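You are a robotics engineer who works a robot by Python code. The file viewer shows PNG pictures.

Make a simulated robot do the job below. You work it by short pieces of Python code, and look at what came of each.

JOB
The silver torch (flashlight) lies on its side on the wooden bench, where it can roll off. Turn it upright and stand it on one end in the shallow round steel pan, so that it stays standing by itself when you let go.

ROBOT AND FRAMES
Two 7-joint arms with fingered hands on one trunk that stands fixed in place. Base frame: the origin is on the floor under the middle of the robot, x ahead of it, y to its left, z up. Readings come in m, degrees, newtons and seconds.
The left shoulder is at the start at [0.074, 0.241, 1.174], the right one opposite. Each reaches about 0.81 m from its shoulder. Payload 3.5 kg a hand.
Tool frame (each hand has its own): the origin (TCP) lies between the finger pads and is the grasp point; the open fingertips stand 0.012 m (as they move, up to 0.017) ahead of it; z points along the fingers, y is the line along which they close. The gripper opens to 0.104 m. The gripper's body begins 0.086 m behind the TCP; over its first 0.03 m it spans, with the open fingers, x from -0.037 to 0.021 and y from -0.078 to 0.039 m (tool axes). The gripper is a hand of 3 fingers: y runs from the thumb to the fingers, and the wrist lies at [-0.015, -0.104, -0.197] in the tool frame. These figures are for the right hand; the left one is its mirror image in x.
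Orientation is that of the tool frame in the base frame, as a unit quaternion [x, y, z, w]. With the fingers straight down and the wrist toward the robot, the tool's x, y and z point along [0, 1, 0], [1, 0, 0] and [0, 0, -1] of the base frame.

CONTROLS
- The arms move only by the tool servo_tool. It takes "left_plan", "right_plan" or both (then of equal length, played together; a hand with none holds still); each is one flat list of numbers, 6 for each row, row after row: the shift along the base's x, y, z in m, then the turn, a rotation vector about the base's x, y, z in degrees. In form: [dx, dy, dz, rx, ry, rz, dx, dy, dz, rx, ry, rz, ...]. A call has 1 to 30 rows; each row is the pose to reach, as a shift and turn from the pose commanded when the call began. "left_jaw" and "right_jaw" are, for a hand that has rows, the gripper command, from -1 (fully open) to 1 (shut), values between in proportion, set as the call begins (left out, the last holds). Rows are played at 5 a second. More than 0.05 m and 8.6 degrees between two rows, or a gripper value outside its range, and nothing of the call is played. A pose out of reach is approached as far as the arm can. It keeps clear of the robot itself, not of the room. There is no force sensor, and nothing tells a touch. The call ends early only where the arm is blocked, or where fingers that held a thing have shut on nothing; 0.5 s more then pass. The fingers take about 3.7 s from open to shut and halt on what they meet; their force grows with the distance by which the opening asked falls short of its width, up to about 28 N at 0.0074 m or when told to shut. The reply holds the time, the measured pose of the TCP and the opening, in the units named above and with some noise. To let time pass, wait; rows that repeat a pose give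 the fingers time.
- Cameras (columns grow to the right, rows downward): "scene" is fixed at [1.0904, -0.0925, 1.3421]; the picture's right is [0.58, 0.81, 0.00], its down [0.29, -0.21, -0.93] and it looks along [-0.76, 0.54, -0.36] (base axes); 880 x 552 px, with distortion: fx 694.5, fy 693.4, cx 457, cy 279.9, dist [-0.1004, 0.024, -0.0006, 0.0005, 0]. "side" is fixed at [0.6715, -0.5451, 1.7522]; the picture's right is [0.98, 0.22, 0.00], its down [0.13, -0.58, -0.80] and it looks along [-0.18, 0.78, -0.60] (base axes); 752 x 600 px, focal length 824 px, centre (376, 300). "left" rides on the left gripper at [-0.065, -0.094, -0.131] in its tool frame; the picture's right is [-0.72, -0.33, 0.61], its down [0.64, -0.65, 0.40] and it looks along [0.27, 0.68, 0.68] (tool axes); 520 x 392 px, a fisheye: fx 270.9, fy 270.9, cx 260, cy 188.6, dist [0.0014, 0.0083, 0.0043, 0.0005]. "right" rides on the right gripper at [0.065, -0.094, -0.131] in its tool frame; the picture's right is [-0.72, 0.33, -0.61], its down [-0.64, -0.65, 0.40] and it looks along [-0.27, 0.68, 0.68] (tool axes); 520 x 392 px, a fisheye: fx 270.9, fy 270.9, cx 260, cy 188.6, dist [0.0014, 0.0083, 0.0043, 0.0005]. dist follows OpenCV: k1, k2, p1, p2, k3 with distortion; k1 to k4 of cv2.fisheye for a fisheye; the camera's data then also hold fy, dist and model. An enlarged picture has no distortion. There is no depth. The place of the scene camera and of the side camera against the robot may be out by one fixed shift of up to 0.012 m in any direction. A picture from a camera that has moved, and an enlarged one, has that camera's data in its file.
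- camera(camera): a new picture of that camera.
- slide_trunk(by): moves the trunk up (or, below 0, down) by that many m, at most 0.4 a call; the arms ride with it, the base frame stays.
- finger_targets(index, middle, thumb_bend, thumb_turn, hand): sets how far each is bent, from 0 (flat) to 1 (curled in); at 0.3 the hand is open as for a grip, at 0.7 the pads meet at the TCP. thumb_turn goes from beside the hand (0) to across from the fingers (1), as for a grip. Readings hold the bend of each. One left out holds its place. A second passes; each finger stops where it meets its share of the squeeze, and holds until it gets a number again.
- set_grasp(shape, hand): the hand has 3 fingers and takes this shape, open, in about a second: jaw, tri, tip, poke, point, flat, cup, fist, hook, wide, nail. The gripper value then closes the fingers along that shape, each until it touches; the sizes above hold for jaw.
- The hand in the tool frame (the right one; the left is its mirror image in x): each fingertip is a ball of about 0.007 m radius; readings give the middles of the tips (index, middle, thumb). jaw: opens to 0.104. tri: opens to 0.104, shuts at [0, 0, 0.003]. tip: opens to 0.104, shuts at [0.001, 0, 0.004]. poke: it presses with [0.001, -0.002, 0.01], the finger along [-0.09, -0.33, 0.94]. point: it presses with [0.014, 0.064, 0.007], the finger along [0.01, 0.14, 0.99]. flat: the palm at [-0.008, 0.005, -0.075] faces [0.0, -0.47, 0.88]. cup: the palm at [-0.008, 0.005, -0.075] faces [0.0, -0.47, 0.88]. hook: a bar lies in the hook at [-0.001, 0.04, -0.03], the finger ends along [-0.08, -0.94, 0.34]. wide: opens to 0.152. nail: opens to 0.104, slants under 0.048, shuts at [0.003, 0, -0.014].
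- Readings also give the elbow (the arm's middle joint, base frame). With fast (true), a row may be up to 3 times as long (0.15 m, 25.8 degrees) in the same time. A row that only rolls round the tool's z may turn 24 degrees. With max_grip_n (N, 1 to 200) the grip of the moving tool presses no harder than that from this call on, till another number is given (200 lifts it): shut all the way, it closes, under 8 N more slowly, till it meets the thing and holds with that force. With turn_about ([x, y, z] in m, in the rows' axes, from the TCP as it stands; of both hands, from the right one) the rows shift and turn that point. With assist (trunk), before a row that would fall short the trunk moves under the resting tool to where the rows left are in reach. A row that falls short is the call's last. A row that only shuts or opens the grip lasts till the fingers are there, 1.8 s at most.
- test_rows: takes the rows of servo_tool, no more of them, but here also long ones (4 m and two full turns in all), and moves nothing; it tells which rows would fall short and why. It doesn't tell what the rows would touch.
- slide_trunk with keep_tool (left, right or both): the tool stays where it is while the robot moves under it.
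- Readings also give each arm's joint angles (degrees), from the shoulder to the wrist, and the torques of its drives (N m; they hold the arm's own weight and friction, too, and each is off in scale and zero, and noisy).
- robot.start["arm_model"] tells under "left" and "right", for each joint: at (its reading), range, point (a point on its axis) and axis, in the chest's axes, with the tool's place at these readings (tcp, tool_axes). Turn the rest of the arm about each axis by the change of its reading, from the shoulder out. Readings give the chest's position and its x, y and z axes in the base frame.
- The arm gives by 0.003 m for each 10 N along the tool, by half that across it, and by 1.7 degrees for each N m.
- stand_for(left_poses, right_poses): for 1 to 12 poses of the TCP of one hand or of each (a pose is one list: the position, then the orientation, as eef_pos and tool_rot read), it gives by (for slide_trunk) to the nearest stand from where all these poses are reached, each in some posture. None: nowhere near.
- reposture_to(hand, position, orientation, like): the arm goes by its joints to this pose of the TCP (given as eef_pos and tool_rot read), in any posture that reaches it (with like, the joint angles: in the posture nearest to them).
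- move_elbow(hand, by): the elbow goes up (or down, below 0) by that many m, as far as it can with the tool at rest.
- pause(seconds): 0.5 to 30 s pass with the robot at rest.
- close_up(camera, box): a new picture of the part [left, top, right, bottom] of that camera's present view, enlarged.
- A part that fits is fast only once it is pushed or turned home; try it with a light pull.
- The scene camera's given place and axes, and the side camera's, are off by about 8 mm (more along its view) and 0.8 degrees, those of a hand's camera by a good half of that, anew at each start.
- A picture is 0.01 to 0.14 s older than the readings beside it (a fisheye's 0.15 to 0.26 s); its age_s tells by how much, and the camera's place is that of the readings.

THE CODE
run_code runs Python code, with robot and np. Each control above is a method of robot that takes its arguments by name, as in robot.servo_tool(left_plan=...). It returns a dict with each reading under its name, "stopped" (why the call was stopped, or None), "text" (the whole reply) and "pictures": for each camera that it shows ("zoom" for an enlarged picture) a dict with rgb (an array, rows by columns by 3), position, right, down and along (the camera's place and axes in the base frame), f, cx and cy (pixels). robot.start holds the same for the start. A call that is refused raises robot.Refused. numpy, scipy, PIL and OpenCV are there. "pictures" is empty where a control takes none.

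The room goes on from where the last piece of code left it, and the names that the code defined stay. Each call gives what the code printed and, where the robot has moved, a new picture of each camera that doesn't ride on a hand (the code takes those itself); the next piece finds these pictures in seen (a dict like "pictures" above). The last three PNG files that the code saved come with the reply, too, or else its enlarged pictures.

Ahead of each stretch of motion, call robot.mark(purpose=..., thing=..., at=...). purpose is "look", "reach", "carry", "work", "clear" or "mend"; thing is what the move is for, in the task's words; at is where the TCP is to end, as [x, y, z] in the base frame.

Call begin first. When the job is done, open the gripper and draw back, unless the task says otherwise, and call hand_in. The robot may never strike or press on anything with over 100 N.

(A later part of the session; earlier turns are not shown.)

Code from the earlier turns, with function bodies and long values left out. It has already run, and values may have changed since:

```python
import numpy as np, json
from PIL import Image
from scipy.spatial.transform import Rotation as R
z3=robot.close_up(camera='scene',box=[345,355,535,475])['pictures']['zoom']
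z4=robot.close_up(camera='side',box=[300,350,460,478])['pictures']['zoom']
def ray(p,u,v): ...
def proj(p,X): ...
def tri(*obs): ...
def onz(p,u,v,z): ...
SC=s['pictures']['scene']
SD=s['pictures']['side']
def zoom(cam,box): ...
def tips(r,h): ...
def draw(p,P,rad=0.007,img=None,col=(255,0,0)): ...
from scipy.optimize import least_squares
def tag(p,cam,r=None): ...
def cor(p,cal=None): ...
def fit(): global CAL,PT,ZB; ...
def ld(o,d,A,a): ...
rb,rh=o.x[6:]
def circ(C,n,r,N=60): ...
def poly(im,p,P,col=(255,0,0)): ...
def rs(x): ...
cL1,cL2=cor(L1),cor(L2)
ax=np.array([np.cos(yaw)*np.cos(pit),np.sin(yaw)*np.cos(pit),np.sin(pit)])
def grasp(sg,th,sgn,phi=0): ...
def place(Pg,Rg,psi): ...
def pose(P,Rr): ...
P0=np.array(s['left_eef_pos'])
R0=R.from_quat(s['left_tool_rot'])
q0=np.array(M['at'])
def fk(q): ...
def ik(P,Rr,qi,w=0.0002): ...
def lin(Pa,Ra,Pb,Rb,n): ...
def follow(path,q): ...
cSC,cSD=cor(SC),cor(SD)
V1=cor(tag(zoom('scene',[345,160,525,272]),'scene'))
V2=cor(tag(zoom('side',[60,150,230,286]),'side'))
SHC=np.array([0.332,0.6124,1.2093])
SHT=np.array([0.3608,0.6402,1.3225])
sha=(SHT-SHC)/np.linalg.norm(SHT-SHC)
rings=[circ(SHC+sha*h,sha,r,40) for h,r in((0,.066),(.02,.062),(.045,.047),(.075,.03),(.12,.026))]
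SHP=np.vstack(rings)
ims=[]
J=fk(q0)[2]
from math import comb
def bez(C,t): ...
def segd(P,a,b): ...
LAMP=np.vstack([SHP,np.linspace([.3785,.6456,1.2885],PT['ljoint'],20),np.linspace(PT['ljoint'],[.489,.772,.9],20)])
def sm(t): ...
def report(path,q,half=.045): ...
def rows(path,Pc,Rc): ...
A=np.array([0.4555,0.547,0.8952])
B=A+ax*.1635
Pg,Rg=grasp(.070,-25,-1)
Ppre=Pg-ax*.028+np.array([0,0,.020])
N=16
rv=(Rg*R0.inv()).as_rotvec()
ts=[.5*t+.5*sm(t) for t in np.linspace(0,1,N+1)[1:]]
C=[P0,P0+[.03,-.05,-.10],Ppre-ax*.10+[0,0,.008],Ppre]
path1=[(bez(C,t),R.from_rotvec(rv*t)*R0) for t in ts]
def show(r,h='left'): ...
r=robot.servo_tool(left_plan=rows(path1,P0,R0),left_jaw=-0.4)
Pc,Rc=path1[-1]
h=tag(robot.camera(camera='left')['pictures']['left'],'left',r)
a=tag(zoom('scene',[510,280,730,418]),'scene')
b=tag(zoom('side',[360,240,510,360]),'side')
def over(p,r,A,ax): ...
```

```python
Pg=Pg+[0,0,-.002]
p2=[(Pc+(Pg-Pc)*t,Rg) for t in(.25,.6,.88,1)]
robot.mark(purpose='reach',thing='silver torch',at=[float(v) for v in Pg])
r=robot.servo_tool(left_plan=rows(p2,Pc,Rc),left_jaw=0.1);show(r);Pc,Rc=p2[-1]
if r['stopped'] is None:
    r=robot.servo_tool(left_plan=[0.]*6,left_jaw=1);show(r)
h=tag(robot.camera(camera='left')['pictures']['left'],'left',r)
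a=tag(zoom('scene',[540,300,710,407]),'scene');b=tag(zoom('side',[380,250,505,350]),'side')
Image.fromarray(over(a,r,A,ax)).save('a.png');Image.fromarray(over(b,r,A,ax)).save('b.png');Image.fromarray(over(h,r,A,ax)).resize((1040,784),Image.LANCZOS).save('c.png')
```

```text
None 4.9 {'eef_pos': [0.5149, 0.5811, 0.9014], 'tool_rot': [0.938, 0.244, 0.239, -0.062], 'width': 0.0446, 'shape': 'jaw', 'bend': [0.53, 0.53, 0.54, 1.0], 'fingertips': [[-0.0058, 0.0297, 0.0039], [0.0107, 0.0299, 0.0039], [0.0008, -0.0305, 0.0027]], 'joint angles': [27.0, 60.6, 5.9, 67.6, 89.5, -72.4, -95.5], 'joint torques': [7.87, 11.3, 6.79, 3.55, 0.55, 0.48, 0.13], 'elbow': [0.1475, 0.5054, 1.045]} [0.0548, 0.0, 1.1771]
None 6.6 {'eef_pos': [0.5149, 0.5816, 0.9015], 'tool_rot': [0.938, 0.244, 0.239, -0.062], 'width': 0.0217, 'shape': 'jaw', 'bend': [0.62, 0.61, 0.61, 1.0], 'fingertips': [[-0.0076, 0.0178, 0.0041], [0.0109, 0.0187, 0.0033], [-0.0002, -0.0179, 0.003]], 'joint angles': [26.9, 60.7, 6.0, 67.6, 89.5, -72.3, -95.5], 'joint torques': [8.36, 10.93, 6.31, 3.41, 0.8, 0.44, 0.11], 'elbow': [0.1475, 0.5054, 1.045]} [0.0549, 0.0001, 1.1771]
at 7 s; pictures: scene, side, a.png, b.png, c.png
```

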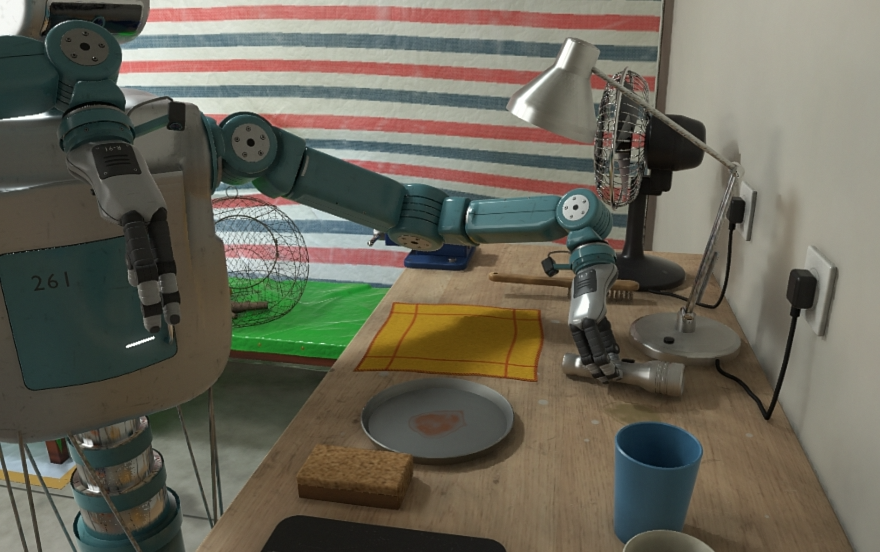

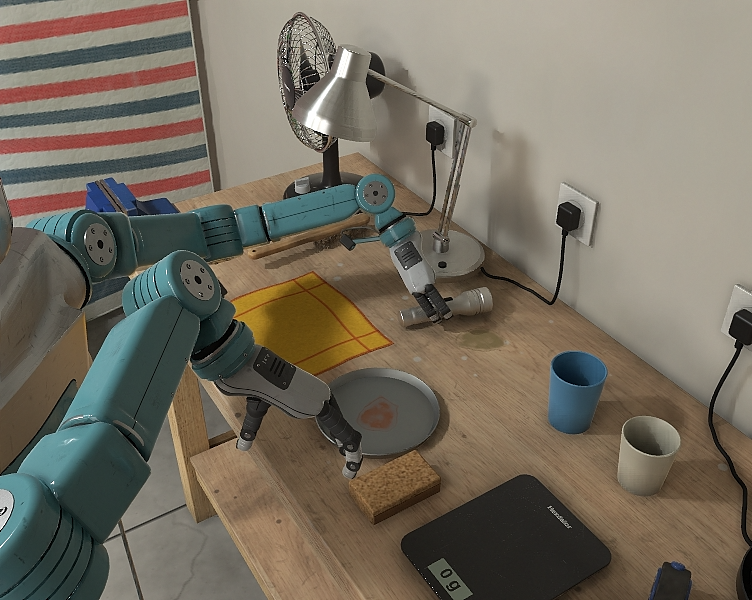

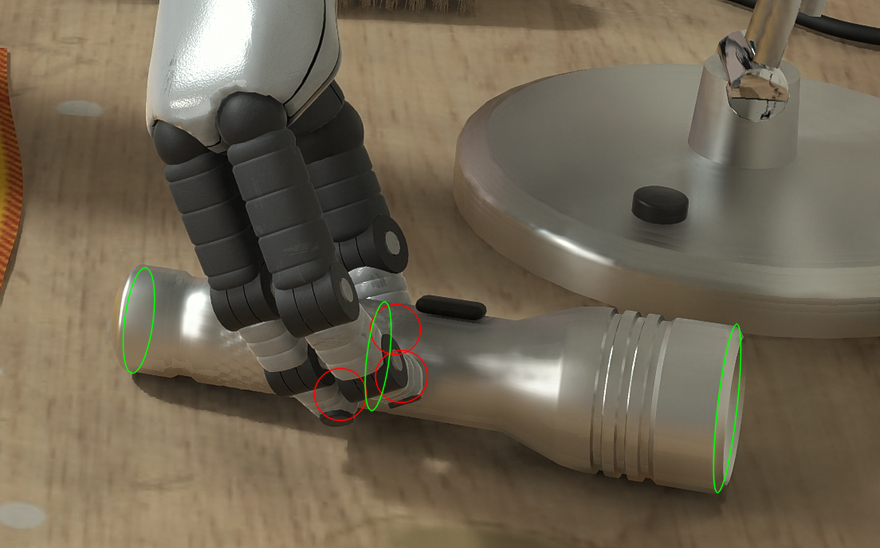

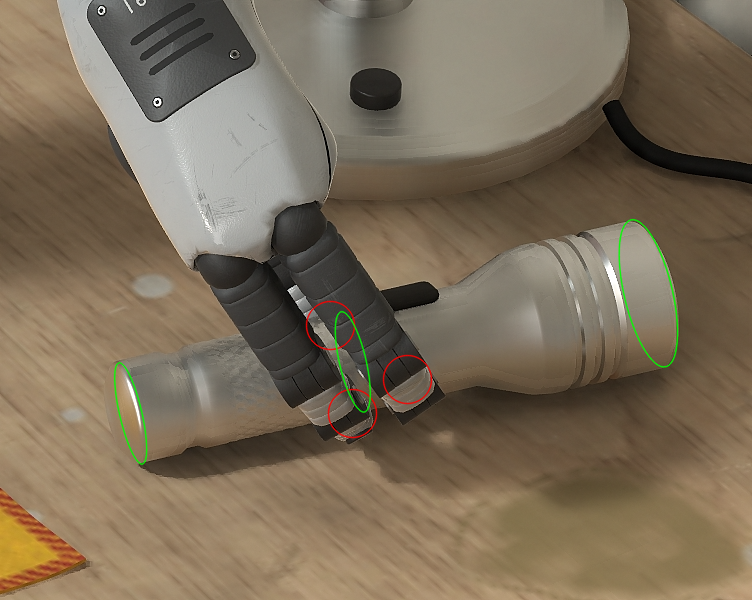

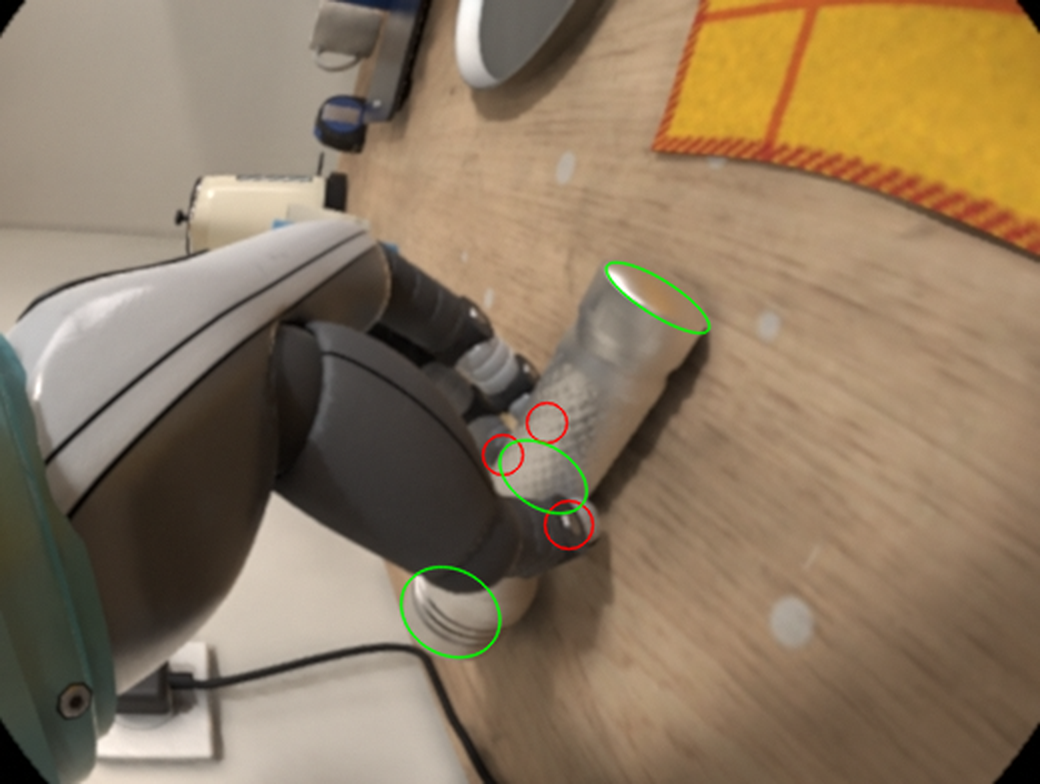

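```python
def meas(r): return np.array(r['left_eef_pos']),R.from_quat(r['left_tool_rot'])
Pm,Rm=meas(r);At=Rm.inv().apply(A-Pm);axt=Rm.inv().apply(ax);L=.1635;hgrip=h
Pp,Rp=place(Pm,Rg,255);Ph=Pp+[0,0,.022];print(Pp)
C=[Pc,Pc+[0.004,-.008,.06],Ph+[0.03,.10,.015],Ph]
N=24;rv=(Rp*Rc.inv()).as_rotvec();print(np.degrees(np.linalg.norm(rv)))
ts=[.4*t+.6*sm(t) for t in np.linspace(0,1,N+1)[1:]]
def ro(t):u=np.clip((t-.08)/.92,0,1);return .7*u+.3*sm(u)
path3=[(bez(C,t),R.from_rotvec(rv*ro(t))*Rc) for t in ts]
q=np.array(r['left_joint angles']);prev=Rc
for i,((P,Rr),(q,e)) in enumerate(zip(path3,follow(path3,q))):
    J=fk(q)[2];a_=Rr.apply(axt);A_=P+Rr.apply(At);B_=A_+a_*L
    print(i,P.round(3),'w',J[5].round(3),'el',J[3].round(2),'lamp %.3f'%(segd(LAMP,J[3],J[5])-.05),'low %.3f'%(min(circ(B_,a_,rh)[:,2].min(),circ(A_,a_,rb)[:,2].min())-ZB),'step %.1f'%np.degrees((Rr*prev.inv()).magnitude()),q.round(0));prev=Rr
print(robot.test_rows(left_plan=rows(path3+[(Pp,Rp)],Pc,Rc))['text'])
```

```text
[0.4655363  0.32716056 0.97830601]
101.7194644270439
0 [0.515 0.579 0.905] w [0.393 0.631 1.086] el [0.15 0.51 1.05] lamp 0.053 low 0.004 step 0.0 [ 27.  61.   6.  69.  89. -72. -95.]
1 [0.515 0.578 0.91 ] w [0.393 0.63  1.09 ] el [0.15 0.51 1.05] lamp 0.049 low 0.008 step 0.0 [ 27.  61.   6.  69.  89. -73. -94.]
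2 [0.515 0.576 0.915] w [0.393 0.628 1.096] el [0.14 0.51 1.05] lamp 0.043 low 0.014 step 0.0 [ 27.  62.   6.  70.  89. -73. -93.]
3 [0.515 0.572 0.922] w [0.397 0.628 1.103] el [0.15 0.51 1.05] lamp 0.036 low 0.019 step 2.5 [ 29.  62.   5.  70.  90. -75. -90.]
4 [0.514 0.568 0.928] w [0.402 0.629 1.111] el [0.16 0.51 1.06] lamp 0.028 low 0.021 step 3.5 [ 32.  62.   4.  69.  90. -77. -87.]
5 [0.514 0.561 0.936] w [0.407 0.63  1.12 ] el [0.16 0.51 1.06] lamp 0.021 low 0.022 step 4.1 [ 35.  62.   2.  67.  90. -79. -83.]
6 [0.513 0.553 0.943] w [0.413 0.63  1.128] el [0.17 0.51 1.06] lamp 0.015 low 0.023 step 4.7 [ 38.  62.   0.  66.  90. -82. -79.]
7 [0.512 0.543 0.951] w [0.419 0.63  1.135] el [0.18 0.51 1.07] lamp 0.010 low 0.023 step 5.3 [ 42.  61.  -2.  65.  91. -85. -74.]
8 [0.51  0.532 0.958] w [0.425 0.629 1.141] el [0.18 0.5  1.07] lamp 0.006 low 0.023 step 5.9 [ 45.  61.  -3.  63.  91. -88. -69.]
9 [0.508 0.518 0.966] w [0.43  0.628 1.145] el [0.19 0.5  1.07] lamp 0.005 low 0.023 step 6.3 [ 47.  60.  -4.  62.  92. -90. -63.]
10 [0.505 0.504 0.973] w [0.435 0.625 1.147] el [0.2  0.5  1.07] lamp 0.005 low 0.022 step 6.6 [ 49.  59.  -5.  62.  93. -93. -56.]
11 [0.503 0.488 0.979] w [0.439 0.622 1.147] el [0.2  0.5  1.07] lamp 0.007 low 0.022 step 6.8 [ 49.  59.  -5.  61.  95. -94. -50.]
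12 [0.5   0.472 0.985] w [0.442 0.617 1.144] el [0.2  0.49 1.07] lamp 0.011 low 0.021 step 6.9 [ 49.  58.  -4.  62.  97. -95. -43.]
13 [0.496 0.455 0.99 ] w [0.443 0.612 1.14 ] el [0.2  0.49 1.06] lamp 0.016 low 0.021 step 6.8 [ 48.  57.  -3.  63. 100. -95. -36.]
14 [0.493 0.438 0.994] w [0.442 0.605 1.134] el [0.2  0.49 1.06] lamp 0.023 low 0.022 step 6.6 [ 46.  57.  -2.  65. 102. -95. -29.]
15 [0.489 0.421 0.998] w [0.441 0.597 1.126] el [0.19 0.49 1.05] lamp 0.030 low 0.022 step 6.2 [ 43.  56.  -1.  68. 105. -94. -22.]
16 [0.486 0.404 1.   ] w [0.438 0.588 1.118] el [0.19 0.49 1.04] lamp 0.038 low 0.023 step 5.8 [ 40.  55.   1.  71. 107. -93. -16.]
17 [0.482 0.389 1.002] w [0.435 0.579 1.11 ] el [0.18 0.49 1.03] lamp 0.047 low 0.024 step 5.2 [ 37.  55.   2.  74. 109. -91. -11.]
18 [0.479 0.375 1.003] w [0.431 0.57  1.101] el [0.17 0.49 1.03] lamp 0.056 low 0.024 step 4.6 [ 33.  54.   4.  77. 111. -89.  -6.]
19 [0.475 0.362 1.003] w [0.426 0.561 1.093] el [0.17 0.48 1.02] lamp 0.064 low 0.025 step 4.0 [ 31.  53.   5.  80. 112. -87.  -2.]
20 [0.472 0.351 1.003] w [0.422 0.552 1.086] el [0.16 0.48 1.01] lamp 0.073 low 0.025 step 3.4 [ 28.  52.   6.  82. 113. -85.   2.]
21 [0.47  0.341 1.002] w [0.418 0.544 1.079] el [0.16 0.48 1.01] lamp 0.081 low 0.025 step 2.7 [ 26.  52.   7.  84. 113. -83.   4.]
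22 [0.467 0.333 1.001] w [0.415 0.538 1.074] el [0.15 0.48 1.  ] lamp 0.087 low 0.025 step 2.1 [ 24.  51.   8.  86. 114. -82.   7.]
23 [0.466 0.327 1.   ] w [0.413 0.533 1.07 ] el [0.15 0.48 1.  ] lamp 0.092 low 0.025 step 1.6 [ 23.  51.   8.  88. 114. -81.   8.]
every row is in reach
left fingertips at the last pose, as now bent (base frame): [[0.481, 0.316, 0.984], [0.484, 0.325, 0.967], [0.447, 0.33, 0.977]]
at 7 s; pictures: scene, side
```

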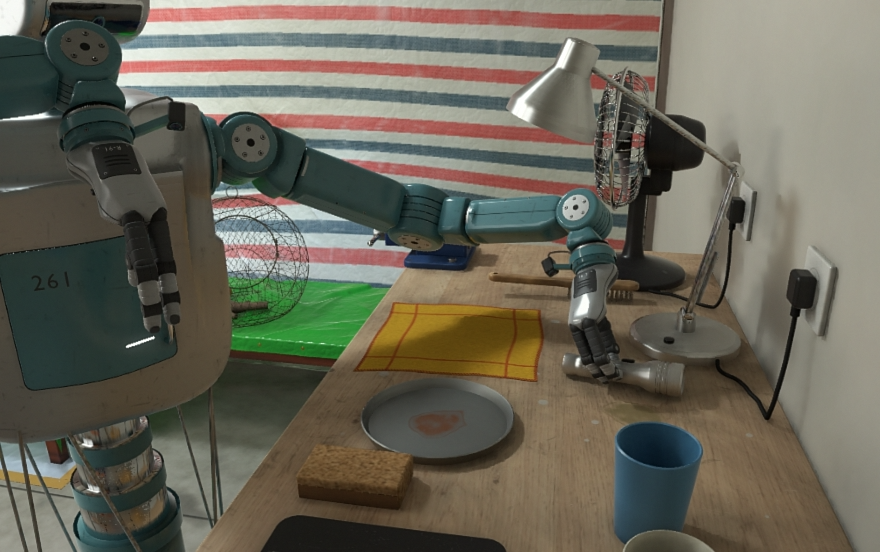

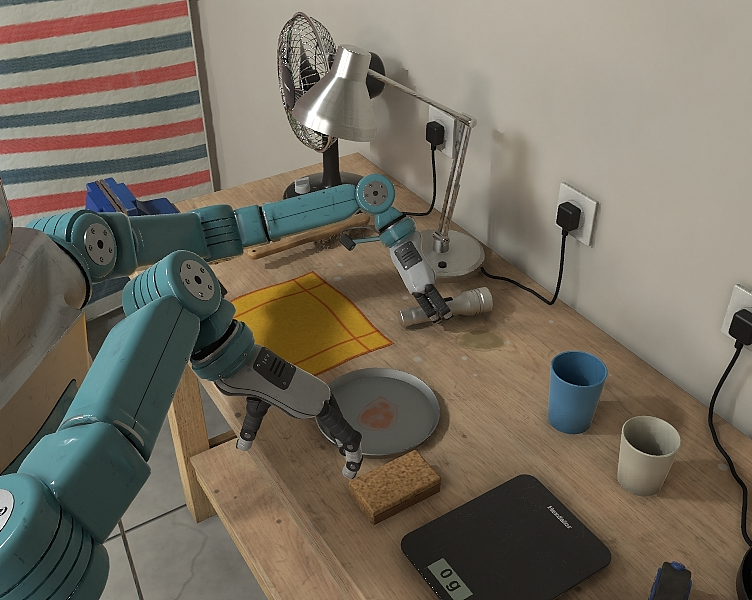

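```python
from scipy.ndimage import gaussian_filter1d as gf
N=28
ts=np.linspace(0,1,N+1)
def ro(t):u=np.clip((t-.2)/.8,0,1);return .35*u+.65*sm(u)
C=[Pc,Pc+[0.035,-.09,0],Ph+[0.05,.05,0],Ph]
path3=[]
for t in ts:
    u=np.clip((t-.04)/.96,0,1);u=sm(u**.8)*.75+.25*u
    P=bez(C,u);Rr=R.from_rotvec(rv*ro(t))*Rc
    a_=Rr.apply(axt);A_=P+Rr.apply(At);B_=A_+a_*L
    low=min(circ(B_,a_,rh)[:,2].min(),circ(A_,a_,rb)[:,2].min())-ZB
    want=np.interp(t,[0,.04,.14,.25,.5,.8,1],[0,.004,.018,.025,.036,.036,.023])
    path3.append([P+[0,0,want-low],Rr])
zz=np.array([p[0][2] for p in path3]);zs=gf(zz,1,mode='nearest')
for i in range(2,N):path3[i][0][2]=zs[i]
path3=[tuple(p) for p in path3[1:]]
q=np.array(r['left_joint angles']);prev=Rc
for i,((P,Rr),(q,e)) in enumerate(zip(path3,follow(path3,q))):
    J=fk(q)[2];a_=Rr.apply(axt);A_=P+Rr.apply(At);B_=A_+a_*L
    print(i,P.round(3),'w',J[5].round(3),'el',J[3].round(2),'lamp %.3f'%(segd(LAMP,J[3],J[5])-.05),'cam %.3f'%(np.linalg.norm(LAMP-(P+Rr.apply([-.07,-.1,-.14])),axis=1).min()-.025),'low %.3f'%(min(circ(B_,a_,rh)[:,2].min(),circ(A_,a_,rb)[:,2].min())-ZB),'step %.1f'%np.degrees((Rr*prev.inv()).magnitude()),q.round(0));prev=Rr
```

```text
0 [0.514 0.58  0.905] w [0.393 0.632 1.086] el [0.15 0.51 1.05] lamp 0.053 cam 0.175 low 0.004 step 0.0 [ 27.  61.   6.  69.  89. -72. -95.]
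1 [0.516 0.575 0.91 ] w [0.395 0.627 1.091] el [0.15 0.51 1.05] lamp 0.048 cam 0.170 low 0.009 step 0.0 [ 27.  61.   6.  70.  89. -72. -93.]
2 [0.519 0.567 0.915] w [0.397 0.619 1.095] el [0.15 0.51 1.05] lamp 0.045 cam 0.167 low 0.013 step 0.0 [ 27.  61.   6.  72.  89. -72. -91.]
3 [0.522 0.557 0.919] w [0.4   0.609 1.099] el [0.15 0.51 1.05] lamp 0.043 cam 0.165 low 0.017 step 0.0 [ 26.  61.   6.  74.  88. -72. -89.]
4 [0.524 0.546 0.922] w [0.403 0.598 1.102] el [0.14 0.51 1.05] lamp 0.042 cam 0.164 low 0.020 step 0.0 [ 26.  61.   5.  77.  87. -71. -86.]
5 [0.526 0.533 0.925] w [0.406 0.586 1.106] el [0.14 0.51 1.04] lamp 0.042 cam 0.163 low 0.024 step 0.7 [ 26.  61.   5.  79.  87. -71. -83.]
6 [0.528 0.52  0.929] w [0.411 0.577 1.111] el [0.15 0.5  1.05] lamp 0.040 cam 0.159 low 0.026 step 2.3 [ 27.  61.   3.  81.  86. -72. -79.]
7 [0.529 0.506 0.935] w [0.416 0.568 1.118] el [0.15 0.5  1.05] lamp 0.037 cam 0.153 low 0.027 step 3.0 [ 29.  61.   2.  82.  86. -73. -74.]
8 [0.529 0.492 0.941] w [0.421 0.56  1.125] el [0.16 0.5  1.05] lamp 0.035 cam 0.147 low 0.028 step 3.6 [ 31.  60.   1.  83.  86. -75. -70.]
9 [0.528 0.478 0.949] w [0.426 0.553 1.133] el [0.16 0.5  1.05] lamp 0.032 cam 0.140 low 0.030 step 4.1 [ 34.  60.  -1.  83.  87. -77. -64.]
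10 [0.526 0.464 0.956] w [0.431 0.547 1.141] el [0.17 0.5  1.05] lamp 0.031 cam 0.133 low 0.031 step 4.6 [ 36.  59.  -2.  83.  87. -79. -59.]
11 [0.524 0.45  0.964] w [0.436 0.542 1.148] el [0.18 0.5  1.05] lamp 0.029 cam 0.127 low 0.033 step 5.0 [ 38.  59.  -3.  84.  88. -81. -54.]
12 [0.521 0.436 0.973] w [0.44  0.539 1.154] el [0.18 0.5  1.05] lamp 0.028 cam 0.121 low 0.034 step 5.4 [ 40.  58.  -4.  83.  90. -83. -48.]
13 [0.518 0.423 0.98 ] w [0.443 0.536 1.158] el [0.19 0.49 1.05] lamp 0.028 cam 0.117 low 0.035 step 5.6 [ 42.  58.  -4.  83.  91. -85. -43.]
14 [0.514 0.411 0.987] w [0.445 0.534 1.161] el [0.19 0.49 1.05] lamp 0.028 cam 0.114 low 0.036 step 5.8 [ 42.  57.  -4.  83.  93. -86. -37.]
15 [0.51  0.399 0.993] w [0.447 0.534 1.161] el [0.19 0.49 1.05] lamp 0.030 cam 0.113 low 0.036 step 6.0 [ 43.  57.  -4.  83.  95. -87. -32.]
16 [0.506 0.389 0.999] w [0.447 0.533 1.159] el [0.19 0.49 1.05] lamp 0.031 cam 0.112 low 0.036 step 6.0 [ 43.  56.  -4.  83.  97. -88. -27.]
17 [0.501 0.379 1.003] w [0.446 0.534 1.155] el [0.19 0.49 1.05] lamp 0.033 cam 0.111 low 0.036 step 6.0 [ 42.  56.  -3.  83.  99. -88. -22.]
18 [0.496 0.37  1.007] w [0.445 0.534 1.15 ] el [0.19 0.49 1.04] lamp 0.036 cam 0.111 low 0.036 step 5.9 [ 41.  55.  -2.  83. 101. -88. -17.]
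19 [0.492 0.362 1.01 ] w [0.443 0.534 1.143] el [0.19 0.49 1.04] lamp 0.040 cam 0.110 low 0.036 step 5.8 [ 39.  55.  -1.  83. 103. -88. -13.]
20 [0.487 0.354 1.012] w [0.439 0.535 1.135] el [0.18 0.49 1.03] lamp 0.045 cam 0.110 low 0.036 step 5.5 [ 37.  55.   0.  84. 105. -87.  -9.]
21 [0.483 0.348 1.013] w [0.436 0.535 1.126] el [0.18 0.49 1.03] lamp 0.050 cam 0.110 low 0.035 step 5.2 [ 35.  54.   2.  84. 107. -86.  -5.]
22 [0.479 0.343 1.012] w [0.431 0.535 1.116] el [0.17 0.48 1.02] lamp 0.057 cam 0.111 low 0.034 step 4.9 [ 32.  54.   3.  85. 109. -85.  -1.]
23 [0.475 0.338 1.01 ] w [0.427 0.535 1.105] el [0.17 0.48 1.02] lamp 0.064 cam 0.113 low 0.032 step 4.4 [ 30.  53.   4.  86. 111. -84.   1.]
24 [0.472 0.334 1.007] w [0.423 0.535 1.094] el [0.16 0.48 1.01] lamp 0.072 cam 0.115 low 0.030 step 3.9 [ 28.  52.   6.  86. 112. -83.   4.]
25 [0.469 0.331 1.004] w [0.419 0.534 1.084] el [0.16 0.48 1.01] lamp 0.080 cam 0.117 low 0.028 step 3.3 [ 26.  52.   7.  87. 113. -82.   5.]
26 [0.467 0.329 1.002] w [0.415 0.534 1.075] el [0.15 0.48 1.  ] lamp 0.088 cam 0.119 low 0.026 step 2.7 [ 24.  51.   7.  87. 114. -81.   7.]
27 [0.466 0.327 0.998] w [0.413 0.533 1.068] el [0.15 0.48 1.  ] lamp 0.094 cam 0.121 low 0.023 step 2.0 [ 23.  51.   8.  87. 114. -81.   8.]
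at 7 s; pictures: none, as the robot has not moved
```

```python
C=[Pc,Pc+[0.06,-.11,0],Ph+[0.08,.02,0],Ph]
path3=[]
for t in ts:
    u=np.clip((t-.04)/.96,0,1);u=sm(u**.8)*.75+.25*u
    P=bez(C,u);Rr=R.from_rotvec(rv*ro(t))*Rc
    a_=Rr.apply(axt);A_=P+Rr.apply(At);B_=A_+a_*L
    low=min(circ(B_,a_,rh)[:,2].min(),circ(A_,a_,rb)[:,2].min())-ZB
    want=np.interp(t,[0,.04,.14,.25,.5,.8,1],[0,.004,.019,.025,.035,.034,.023])
    path3.append([P+[0,0,want-low],Rr])
zz=np.array([p[0][2] for p in path3]);zs=gf(zz,1,mode='nearest')
for i in range(2,N):path3[i][0][2]=zs[i]
path3=[tuple(p) for p in path3[1:]]
cl=[segd(LAMP,*fk(q)[2][[3,5]])-.05 for q,e in follow(path3,np.array(r['left_joint angles']))];print(np.round(cl,3))
tt=robot.test_rows(left_plan=rows(path3,Pc,Rc))['text'];print(tt)
assert min(cl)>.035 and 'every row is in reach' in tt
robot.mark(purpose='carry',thing='silver torch',at=[float(v) for v in Pp])
r=robot.servo_tool(left_plan=rows(path3[:4],Pc,Rc));show(r);Pc,Rc=path3[3]
def look(boxa,boxb):
    global h,a,b
    Pm,Rm=meas(r);A_=Pm+Rm.apply(At);a_=Rm.apply(axt)
    h=tag(robot.camera(camera='left')['pictures']['left'],'left',r)
    a=tag(zoom('scene',boxa),'scene');b=tag(zoom('side',boxb),'side')
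    Image.fromarray(over(a,r,A_,a_)).save('a.png');Image.fromarray(over(b,r,A_,a_)).save('b.png');Image.fromarray(over(h,r,A_,a_)).resize((1040,784),Image.LANCZOS).save('c.png')
look([530,300,710,413],[385,250,515,354])
```

```text
[0.053 0.048 0.045 0.043 0.044 0.045 0.046 0.047 0.047 0.047 0.047 0.047
 0.047 0.048 0.048 0.049 0.05  0.051 0.052 0.054 0.057 0.06  0.064 0.07
 0.076 0.082 0.089 0.094]
every row is in reach
left fingertips at the last pose, as now bent (base frame): [[0.481, 0.316, 1.004], [0.484, 0.325, 0.987], [0.447, 0.33, 0.997]]
None 7.9 {'eef_pos': [0.5285, 0.5535, 0.9197], 'tool_rot': [0.938, 0.244, 0.238, -0.061], 'width': 0.0212, 'shape': 'jaw', 'bend': [0.61, 0.62, 0.61, 1.0], 'fingertips': [[-0.0055, 0.0187, 0.0032], [0.0111, 0.0176, 0.0036], [-0.0005, -0.0187, 0.0028]], 'joint angles': [28.8, 60.6, 3.8, 73.8, 87.2, -72.1, -88.0], 'joint torques': [10.49, 10.79, 7.22, 3.21, 0.78, 0.75, -0.08], 'elbow': [0.1511, 0.5011, 1.0477]} [0.0549, 0.0002, 1.1771]
at 8 s; pictures: scene, side, a.png, b.png, c.png
```

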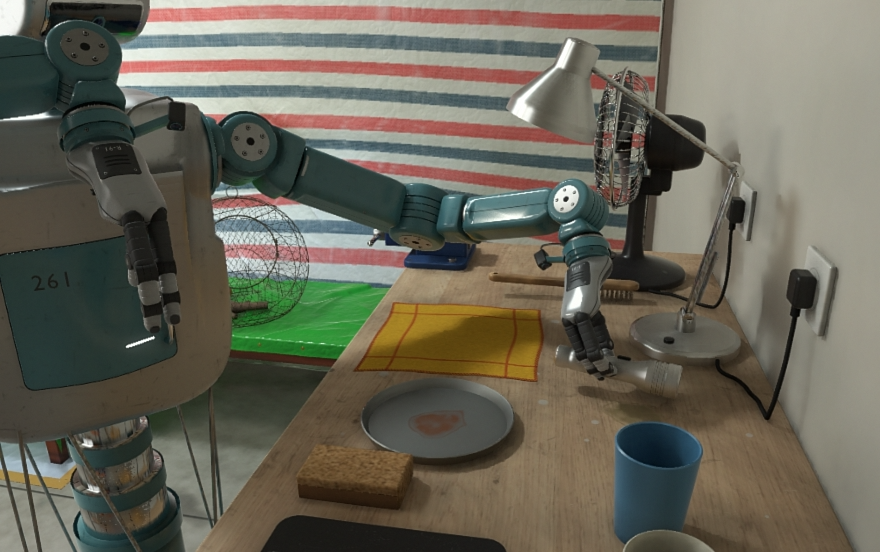

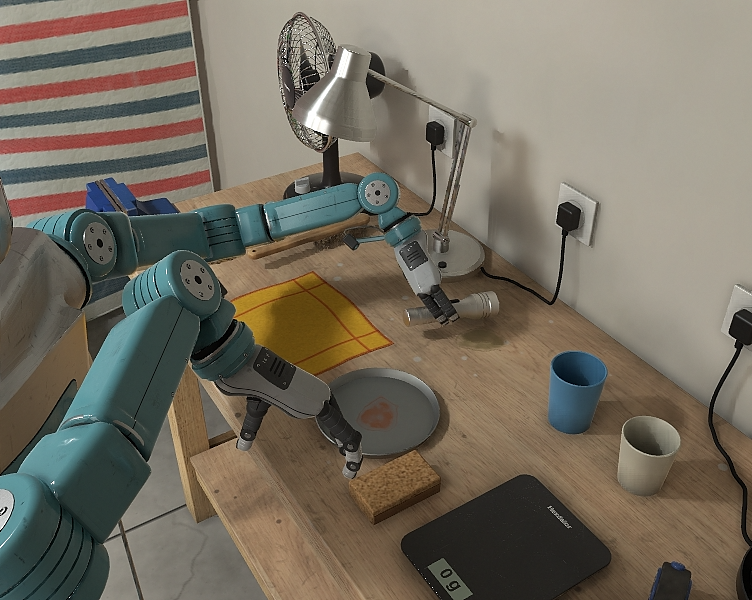

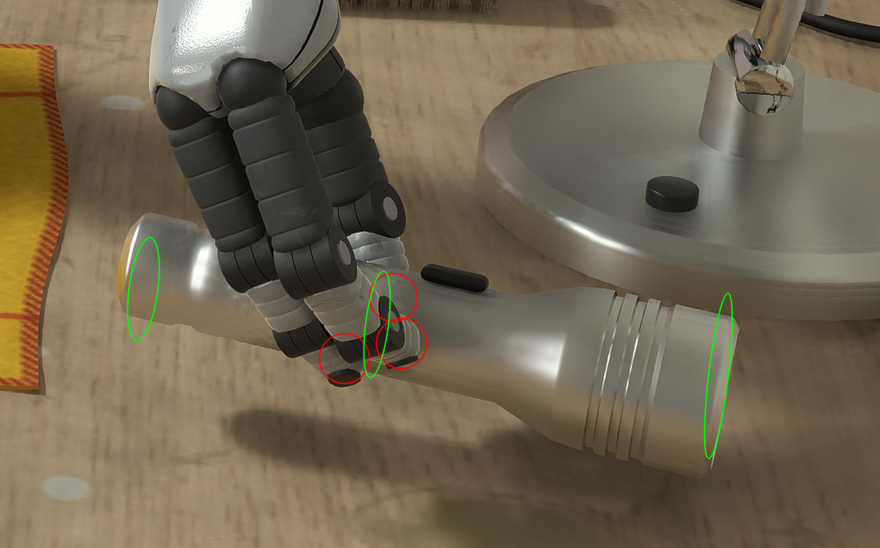

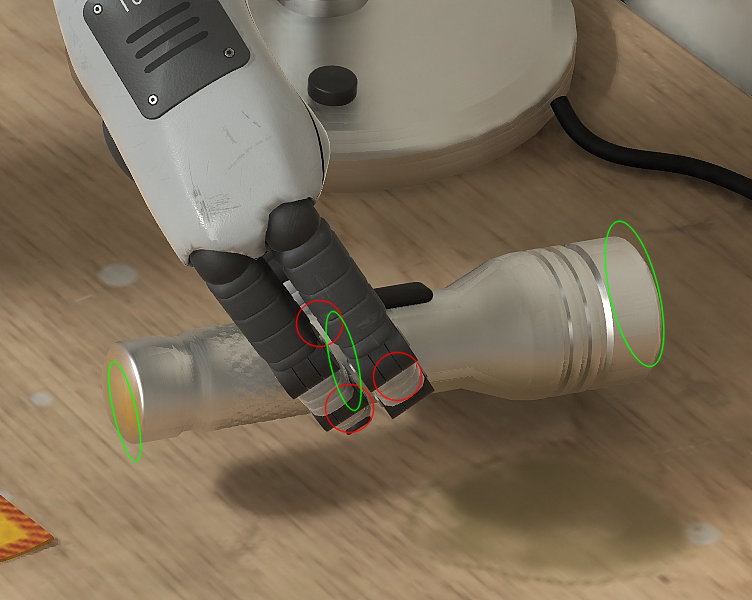

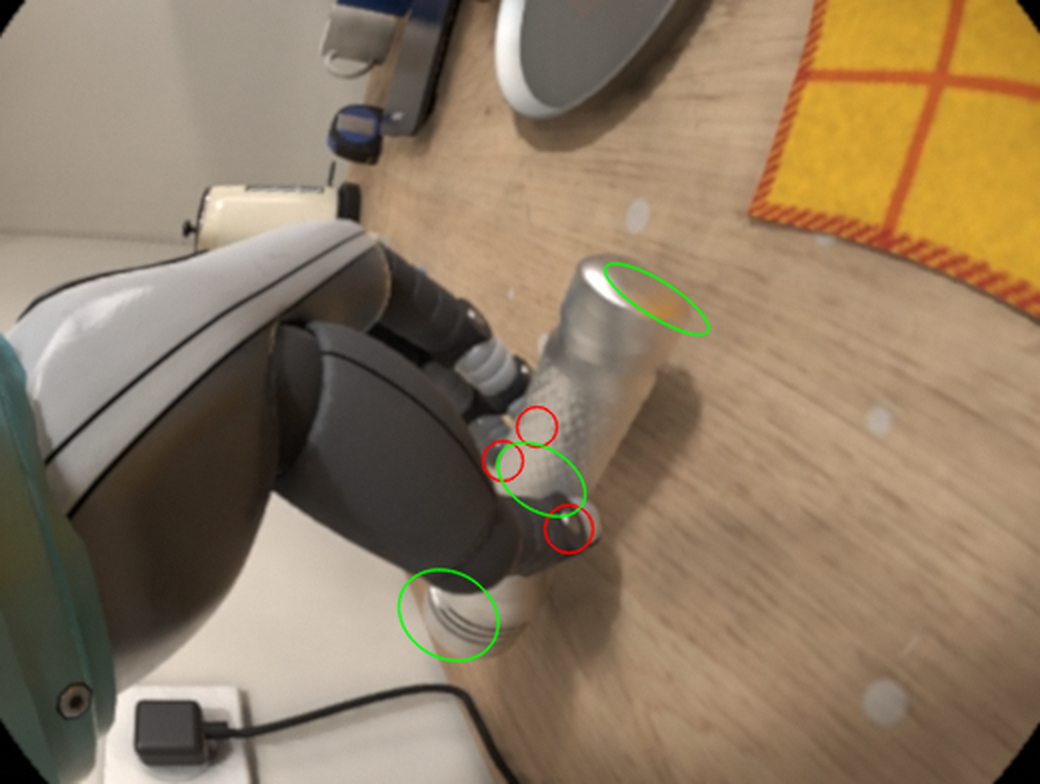

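```python
a_old=a
zr=robot.close_up(camera='scene',box=[530,300,710,413]);print(zr.get('t'),zr['text'][:200])
a=tag(zr['pictures']['zoom'],'scene')
Image.fromarray(np.dstack([a_old['rgb'][...,1],a['rgb'][...,1],a['rgb'][...,1]])).save('a.png')
```

```text
None 4.75 times; it has an f, cx and cy of its own
at 8 s; pictures: a.png
```

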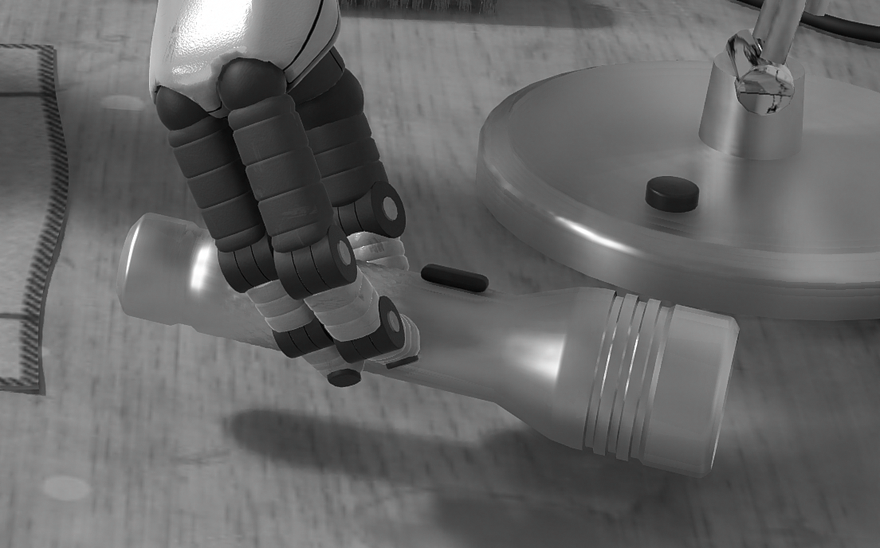

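```python
rest=path3[4:];n=len(rest)
p4=[]
for i,(P,Rr) in enumerate(rest):
    t=(i+1)/n
    # about tool y: take back 3 degrees of the turn for the dip
    p4.append((P+[0,0,np.interp(t,[0,.2,.6,1],[0,.007,.005,0])],Rr*R.from_rotvec([0,np.radians(3)*t,0])))
print('old axis at end',p4[-1][1].apply(axt).round(3),'tool z',p4[-1][1].apply([0,0,1]).round(3),Rp.apply([0,0,1]).round(3))
assert p4[-1][1].apply([0,0,1])[2]<Rp.apply([0,0,1])[2]
robot.mark(purpose='carry',thing='silver torch',at=[float(v) for v in Pp])
r=robot.servo_tool(left_plan=rows(p4,Pc,Rc));show(r);Pc,Rc=p4[-1]
look([290,240,610,441],[280,265,500,441])
```

```text
old axis at end [ 0.012  0.049 -0.999] tool z [-0.229 -0.853 -0.469] [-0.235 -0.875 -0.423]
None 13.2 {'eef_pos': [0.4656, 0.3293, 0.9982], 'tool_rot': [0.679, 0.522, -0.409, 0.314], 'width': 0.0217, 'shape': 'jaw', 'bend': [0.61, 0.62, 0.61, 1.0], 'fingertips': [[-0.0069, 0.0177, 0.0045], [0.0107, 0.0191, 0.0029], [0.0002, -0.0193, 0.0026]], 'joint angles': [23.1, 50.3, 9.1, 88.6, 110.9, -81.9, 8.3], 'joint torques': [9.43, 8.53, 7.23, 3.55, 1.66, 0.5, 0.06], 'elbow': [0.1485, 0.4761, 0.9969]} [0.0551, -0.0005, 1.1765]
at 13 s; pictures: scene, side, a.png, b.png, c.png
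```

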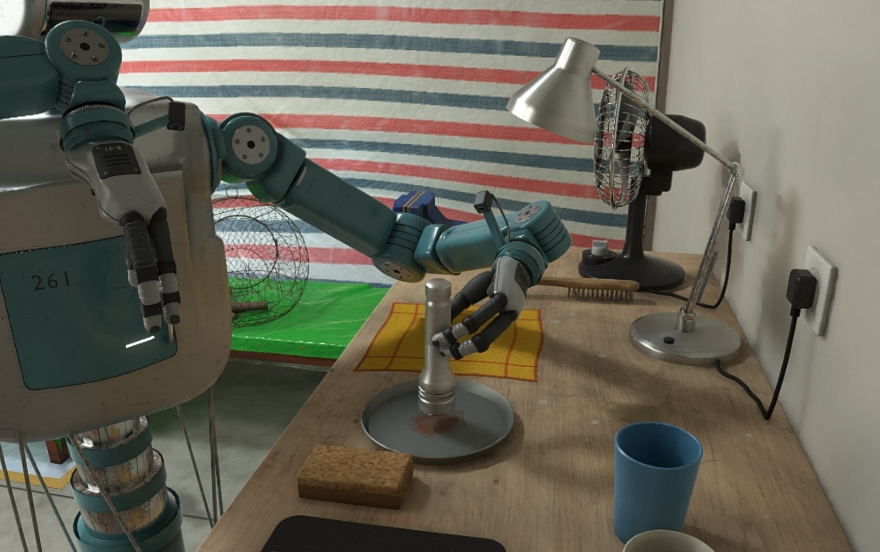

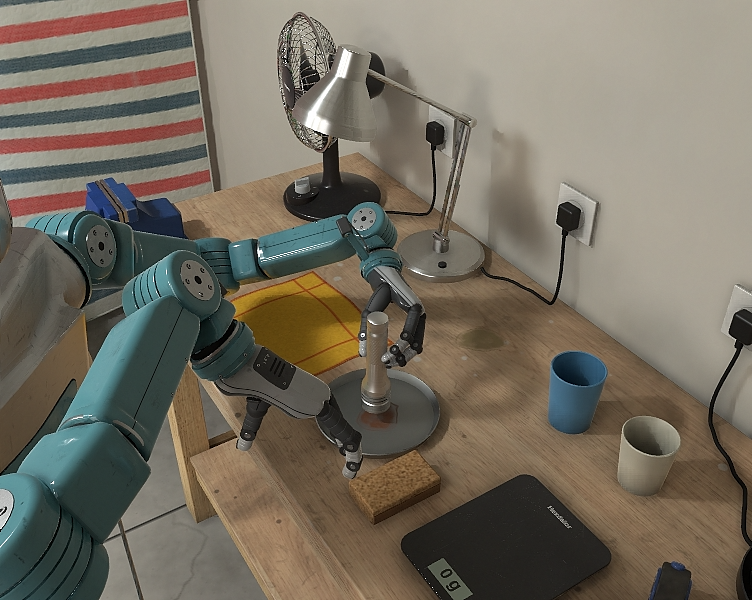

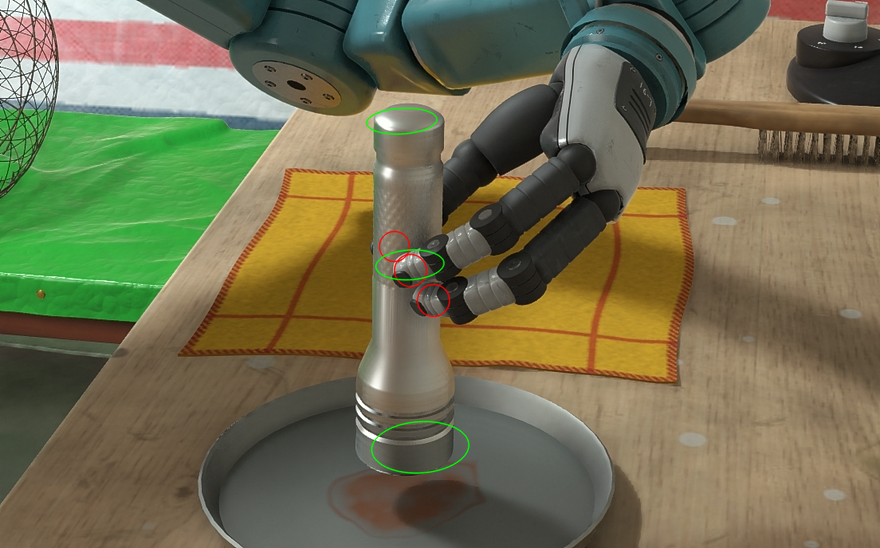

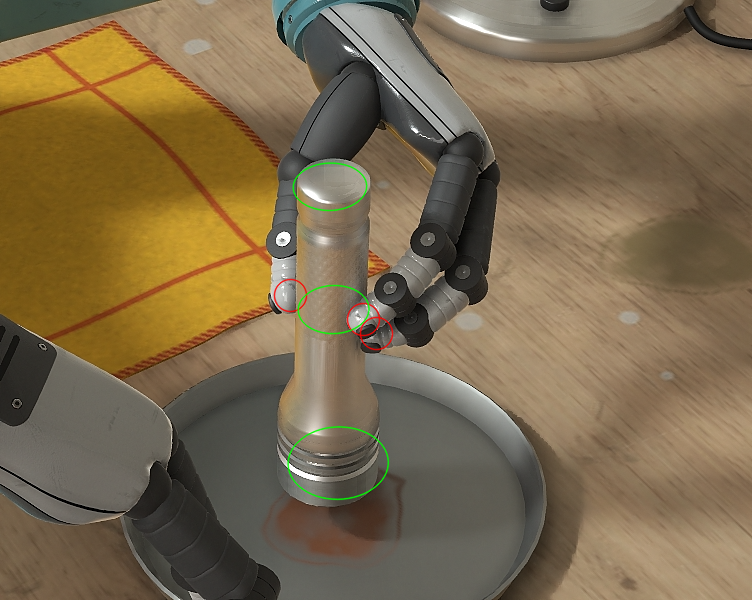

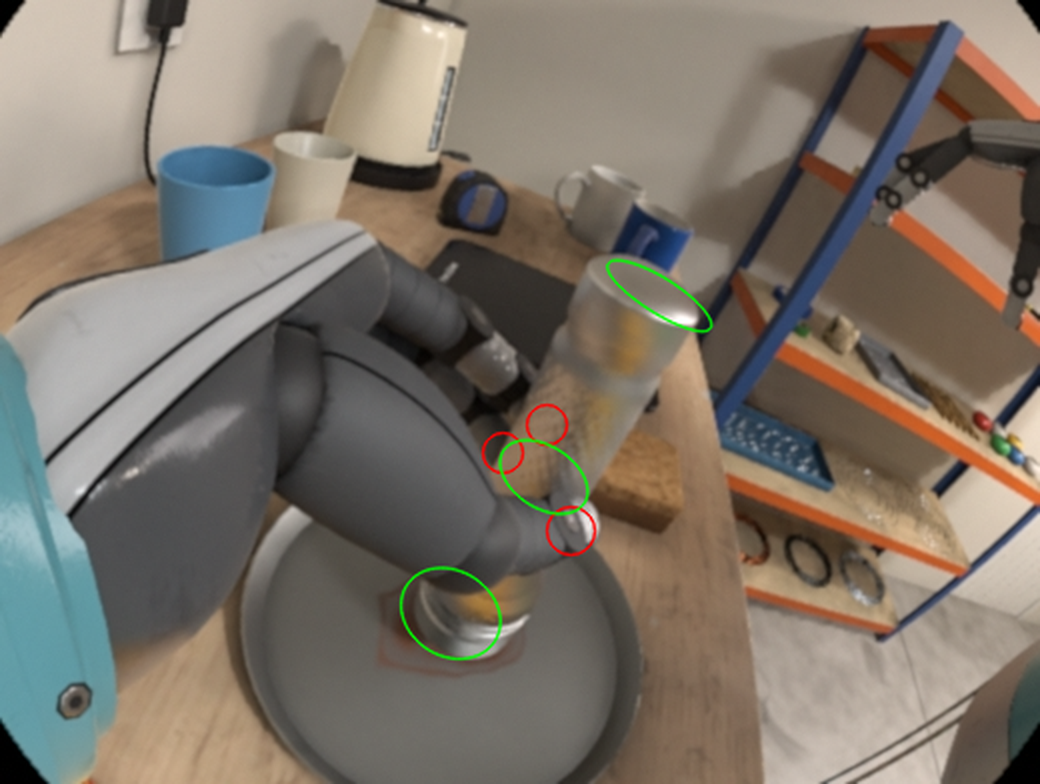

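```python
ca,cb=cor(a),cor(b)
body=[(ca,374,180),(ca,443,180),(ca,373,330),(ca,441,335),(cb,298,250),(cb,368,250),(cb,295,360),(cb,362,365)]
head=[(ca,356,395),(ca,455,395),(ca,356,445),(ca,453,447),(cb,277,425),(cb,380,425),(cb,277,470),(cb,378,472)]
def fit_torch(body,head,bot,A0,B0):
    def rs(x):
        B=x[:3];a_=np.array([x[3],x[4],-1.]);a_/=np.linalg.norm(a_)
        out=[ld(*ray(*o),B,a_)-x[5] for o in body]+[ld(*ray(*o),B,a_)-x[6] for o in head]
        for p,v in bot:
            vv=max(proj(p,circ(B,a_,.0205))[:,1].max(),proj(p,circ(B-a_*.002,a_,rh))[:,1].max())
            out.append((vv-v)*np.linalg.norm(B-p['position'])/p['f'])
        return out
    o=least_squares(rs,np.r_[B0,0,0,rb,rh],x_scale=.01);print(o.x.round(4),np.round(o.fun,4))
    a_=np.array([o.x[3],o.x[4],-1.]);return o.x[:3],a_/np.linalg.norm(a_)
Bn,an=fit_torch(body,head,[(ca,475),(cb,506)],None,np.array([.465,.327,.905]))
print('tilt',np.degrees(np.arccos(-an[2])),'gap',Bn[2]-.884)
a2=cor(tag(zoom('scene',[300,265,580,440]),'scene'))
ims=[]
for p in(ca,cb):
    im=p['rgb'].copy()
    for t,rr in((0.002,rh),(.09,rb),(.160,rb)):poly(im,p,circ(Bn-an*t,an,rr),(0,255,0))
    ims.append(im)
Image.fromarray(np.hstack([ims[0][80:540,300:520],ims[1][100:560,230:450]])).resize((880,920),Image.LANCZOS).save('a.png')
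# pan floor from its inner edge
fl=[(z3,118,322),(z3,430,150),(z3,743,310),(z3,250,182),(z3,620,182),(z4,370,124),(z4,629,300),(z4,230,149),(z4,540,170)]
def rs(x): return [np.linalg.norm((lambda o,d:o+d*(x[2]-o[2])/d[2])(*ray(cor(p),u,v))[:2]-x[:2])-x[3] for p,u,v in fl]
o=least_squares(rs,[.47,.33,.88,.09]);print('floor',o.x.round(4),np.abs(o.fun).max(),tri((cor(z3),544,254),(cor(z4),382,218)),tri((cor(z3),558,318),(cor(z4),460,262)))
```

```text
[ 0.4638  0.3255  0.9042 -0.0175 -0.0114  0.0146  0.022 ] [ 0.0002  0.      0.0002  0.0006 -0.0004  0.      0.0002 -0.0009  0.
  0.     -0.     -0.0003  0.      0.0003 -0.0002  0.0002 -0.      0.    ]
tilt 1.1968697987513148 gap 0.020200522913241037
floor [0.4666 0.3252 0.8839 0.085 ] 0.0004286972325346222 (array([0.4638, 0.3647, 0.8838]), [0.0002, 0.0002]) (array([0.4932, 0.3486, 0.8844]), [0.0003, 0.0003])
at 13 s; pictures: a.png
```

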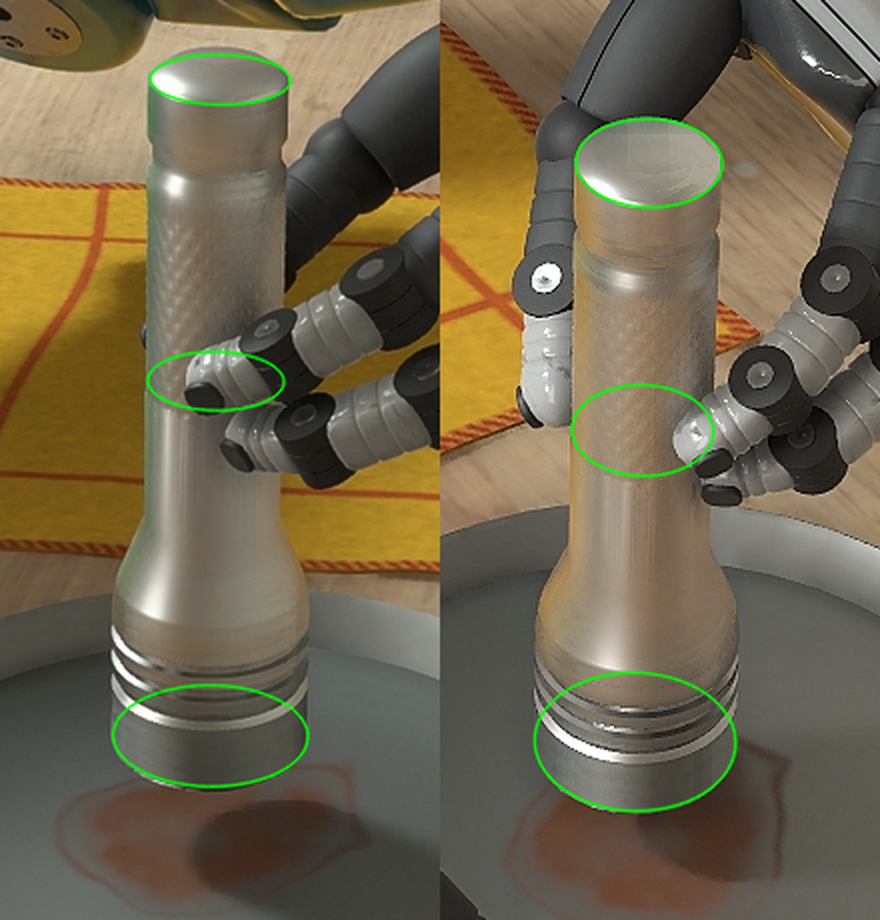

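```python
Pm,Rm=meas(r);axt=Rm.inv().apply(an);At=Rm.inv().apply(Bn-an*L-Pm)
w=np.cross(an,[0,0,-1.])
p5=[(Pc+np.array([0,0,-.0208])*t,R.from_rotvec(w*min(1,t*1.3))*Rc) for t in(.15,.4,.64,.82,.93,1)]
robot.mark(purpose='carry',thing='silver torch',at=[float(v) for v in p5[-1][0]])
r=robot.servo_tool(left_plan=rows(p5,Pc,Rc));show(r);Pc,Rc=p5[-1]
look([290,240,610,441],[280,265,500,441])
Pm,Rm=meas(r);print(Pm+Rm.apply(At+axt*L),Rm.apply(axt))
```

```text
None 14.8 {'eef_pos': [0.4661, 0.3276, 0.9807], 'tool_rot': [0.687, 0.519, -0.397, 0.318], 'width': 0.0214, 'shape': 'jaw', 'bend': [0.61, 0.62, 0.61, 1.0], 'fingertips': [[-0.0044, 0.0171, 0.0039], [0.0107, 0.0183, 0.0024], [-0.001, -0.0193, 0.0038]], 'joint angles': [21.7, 48.9, 9.2, 87.8, 109.9, -81.0, 4.4], 'joint torques': [5.43, 7.83, 3.98, 2.56, -0.85, 0.08, -0.1], 'elbow': [0.1464, 0.4718, 0.9915]} [0.0541, -0.0007, 1.1777]
[0.46701797 0.32472657 0.88665566] [ 0.01138278 -0.00170973 -0.99993375]
at 15 s; pictures: scene, side, a.png, b.png, c.png
```

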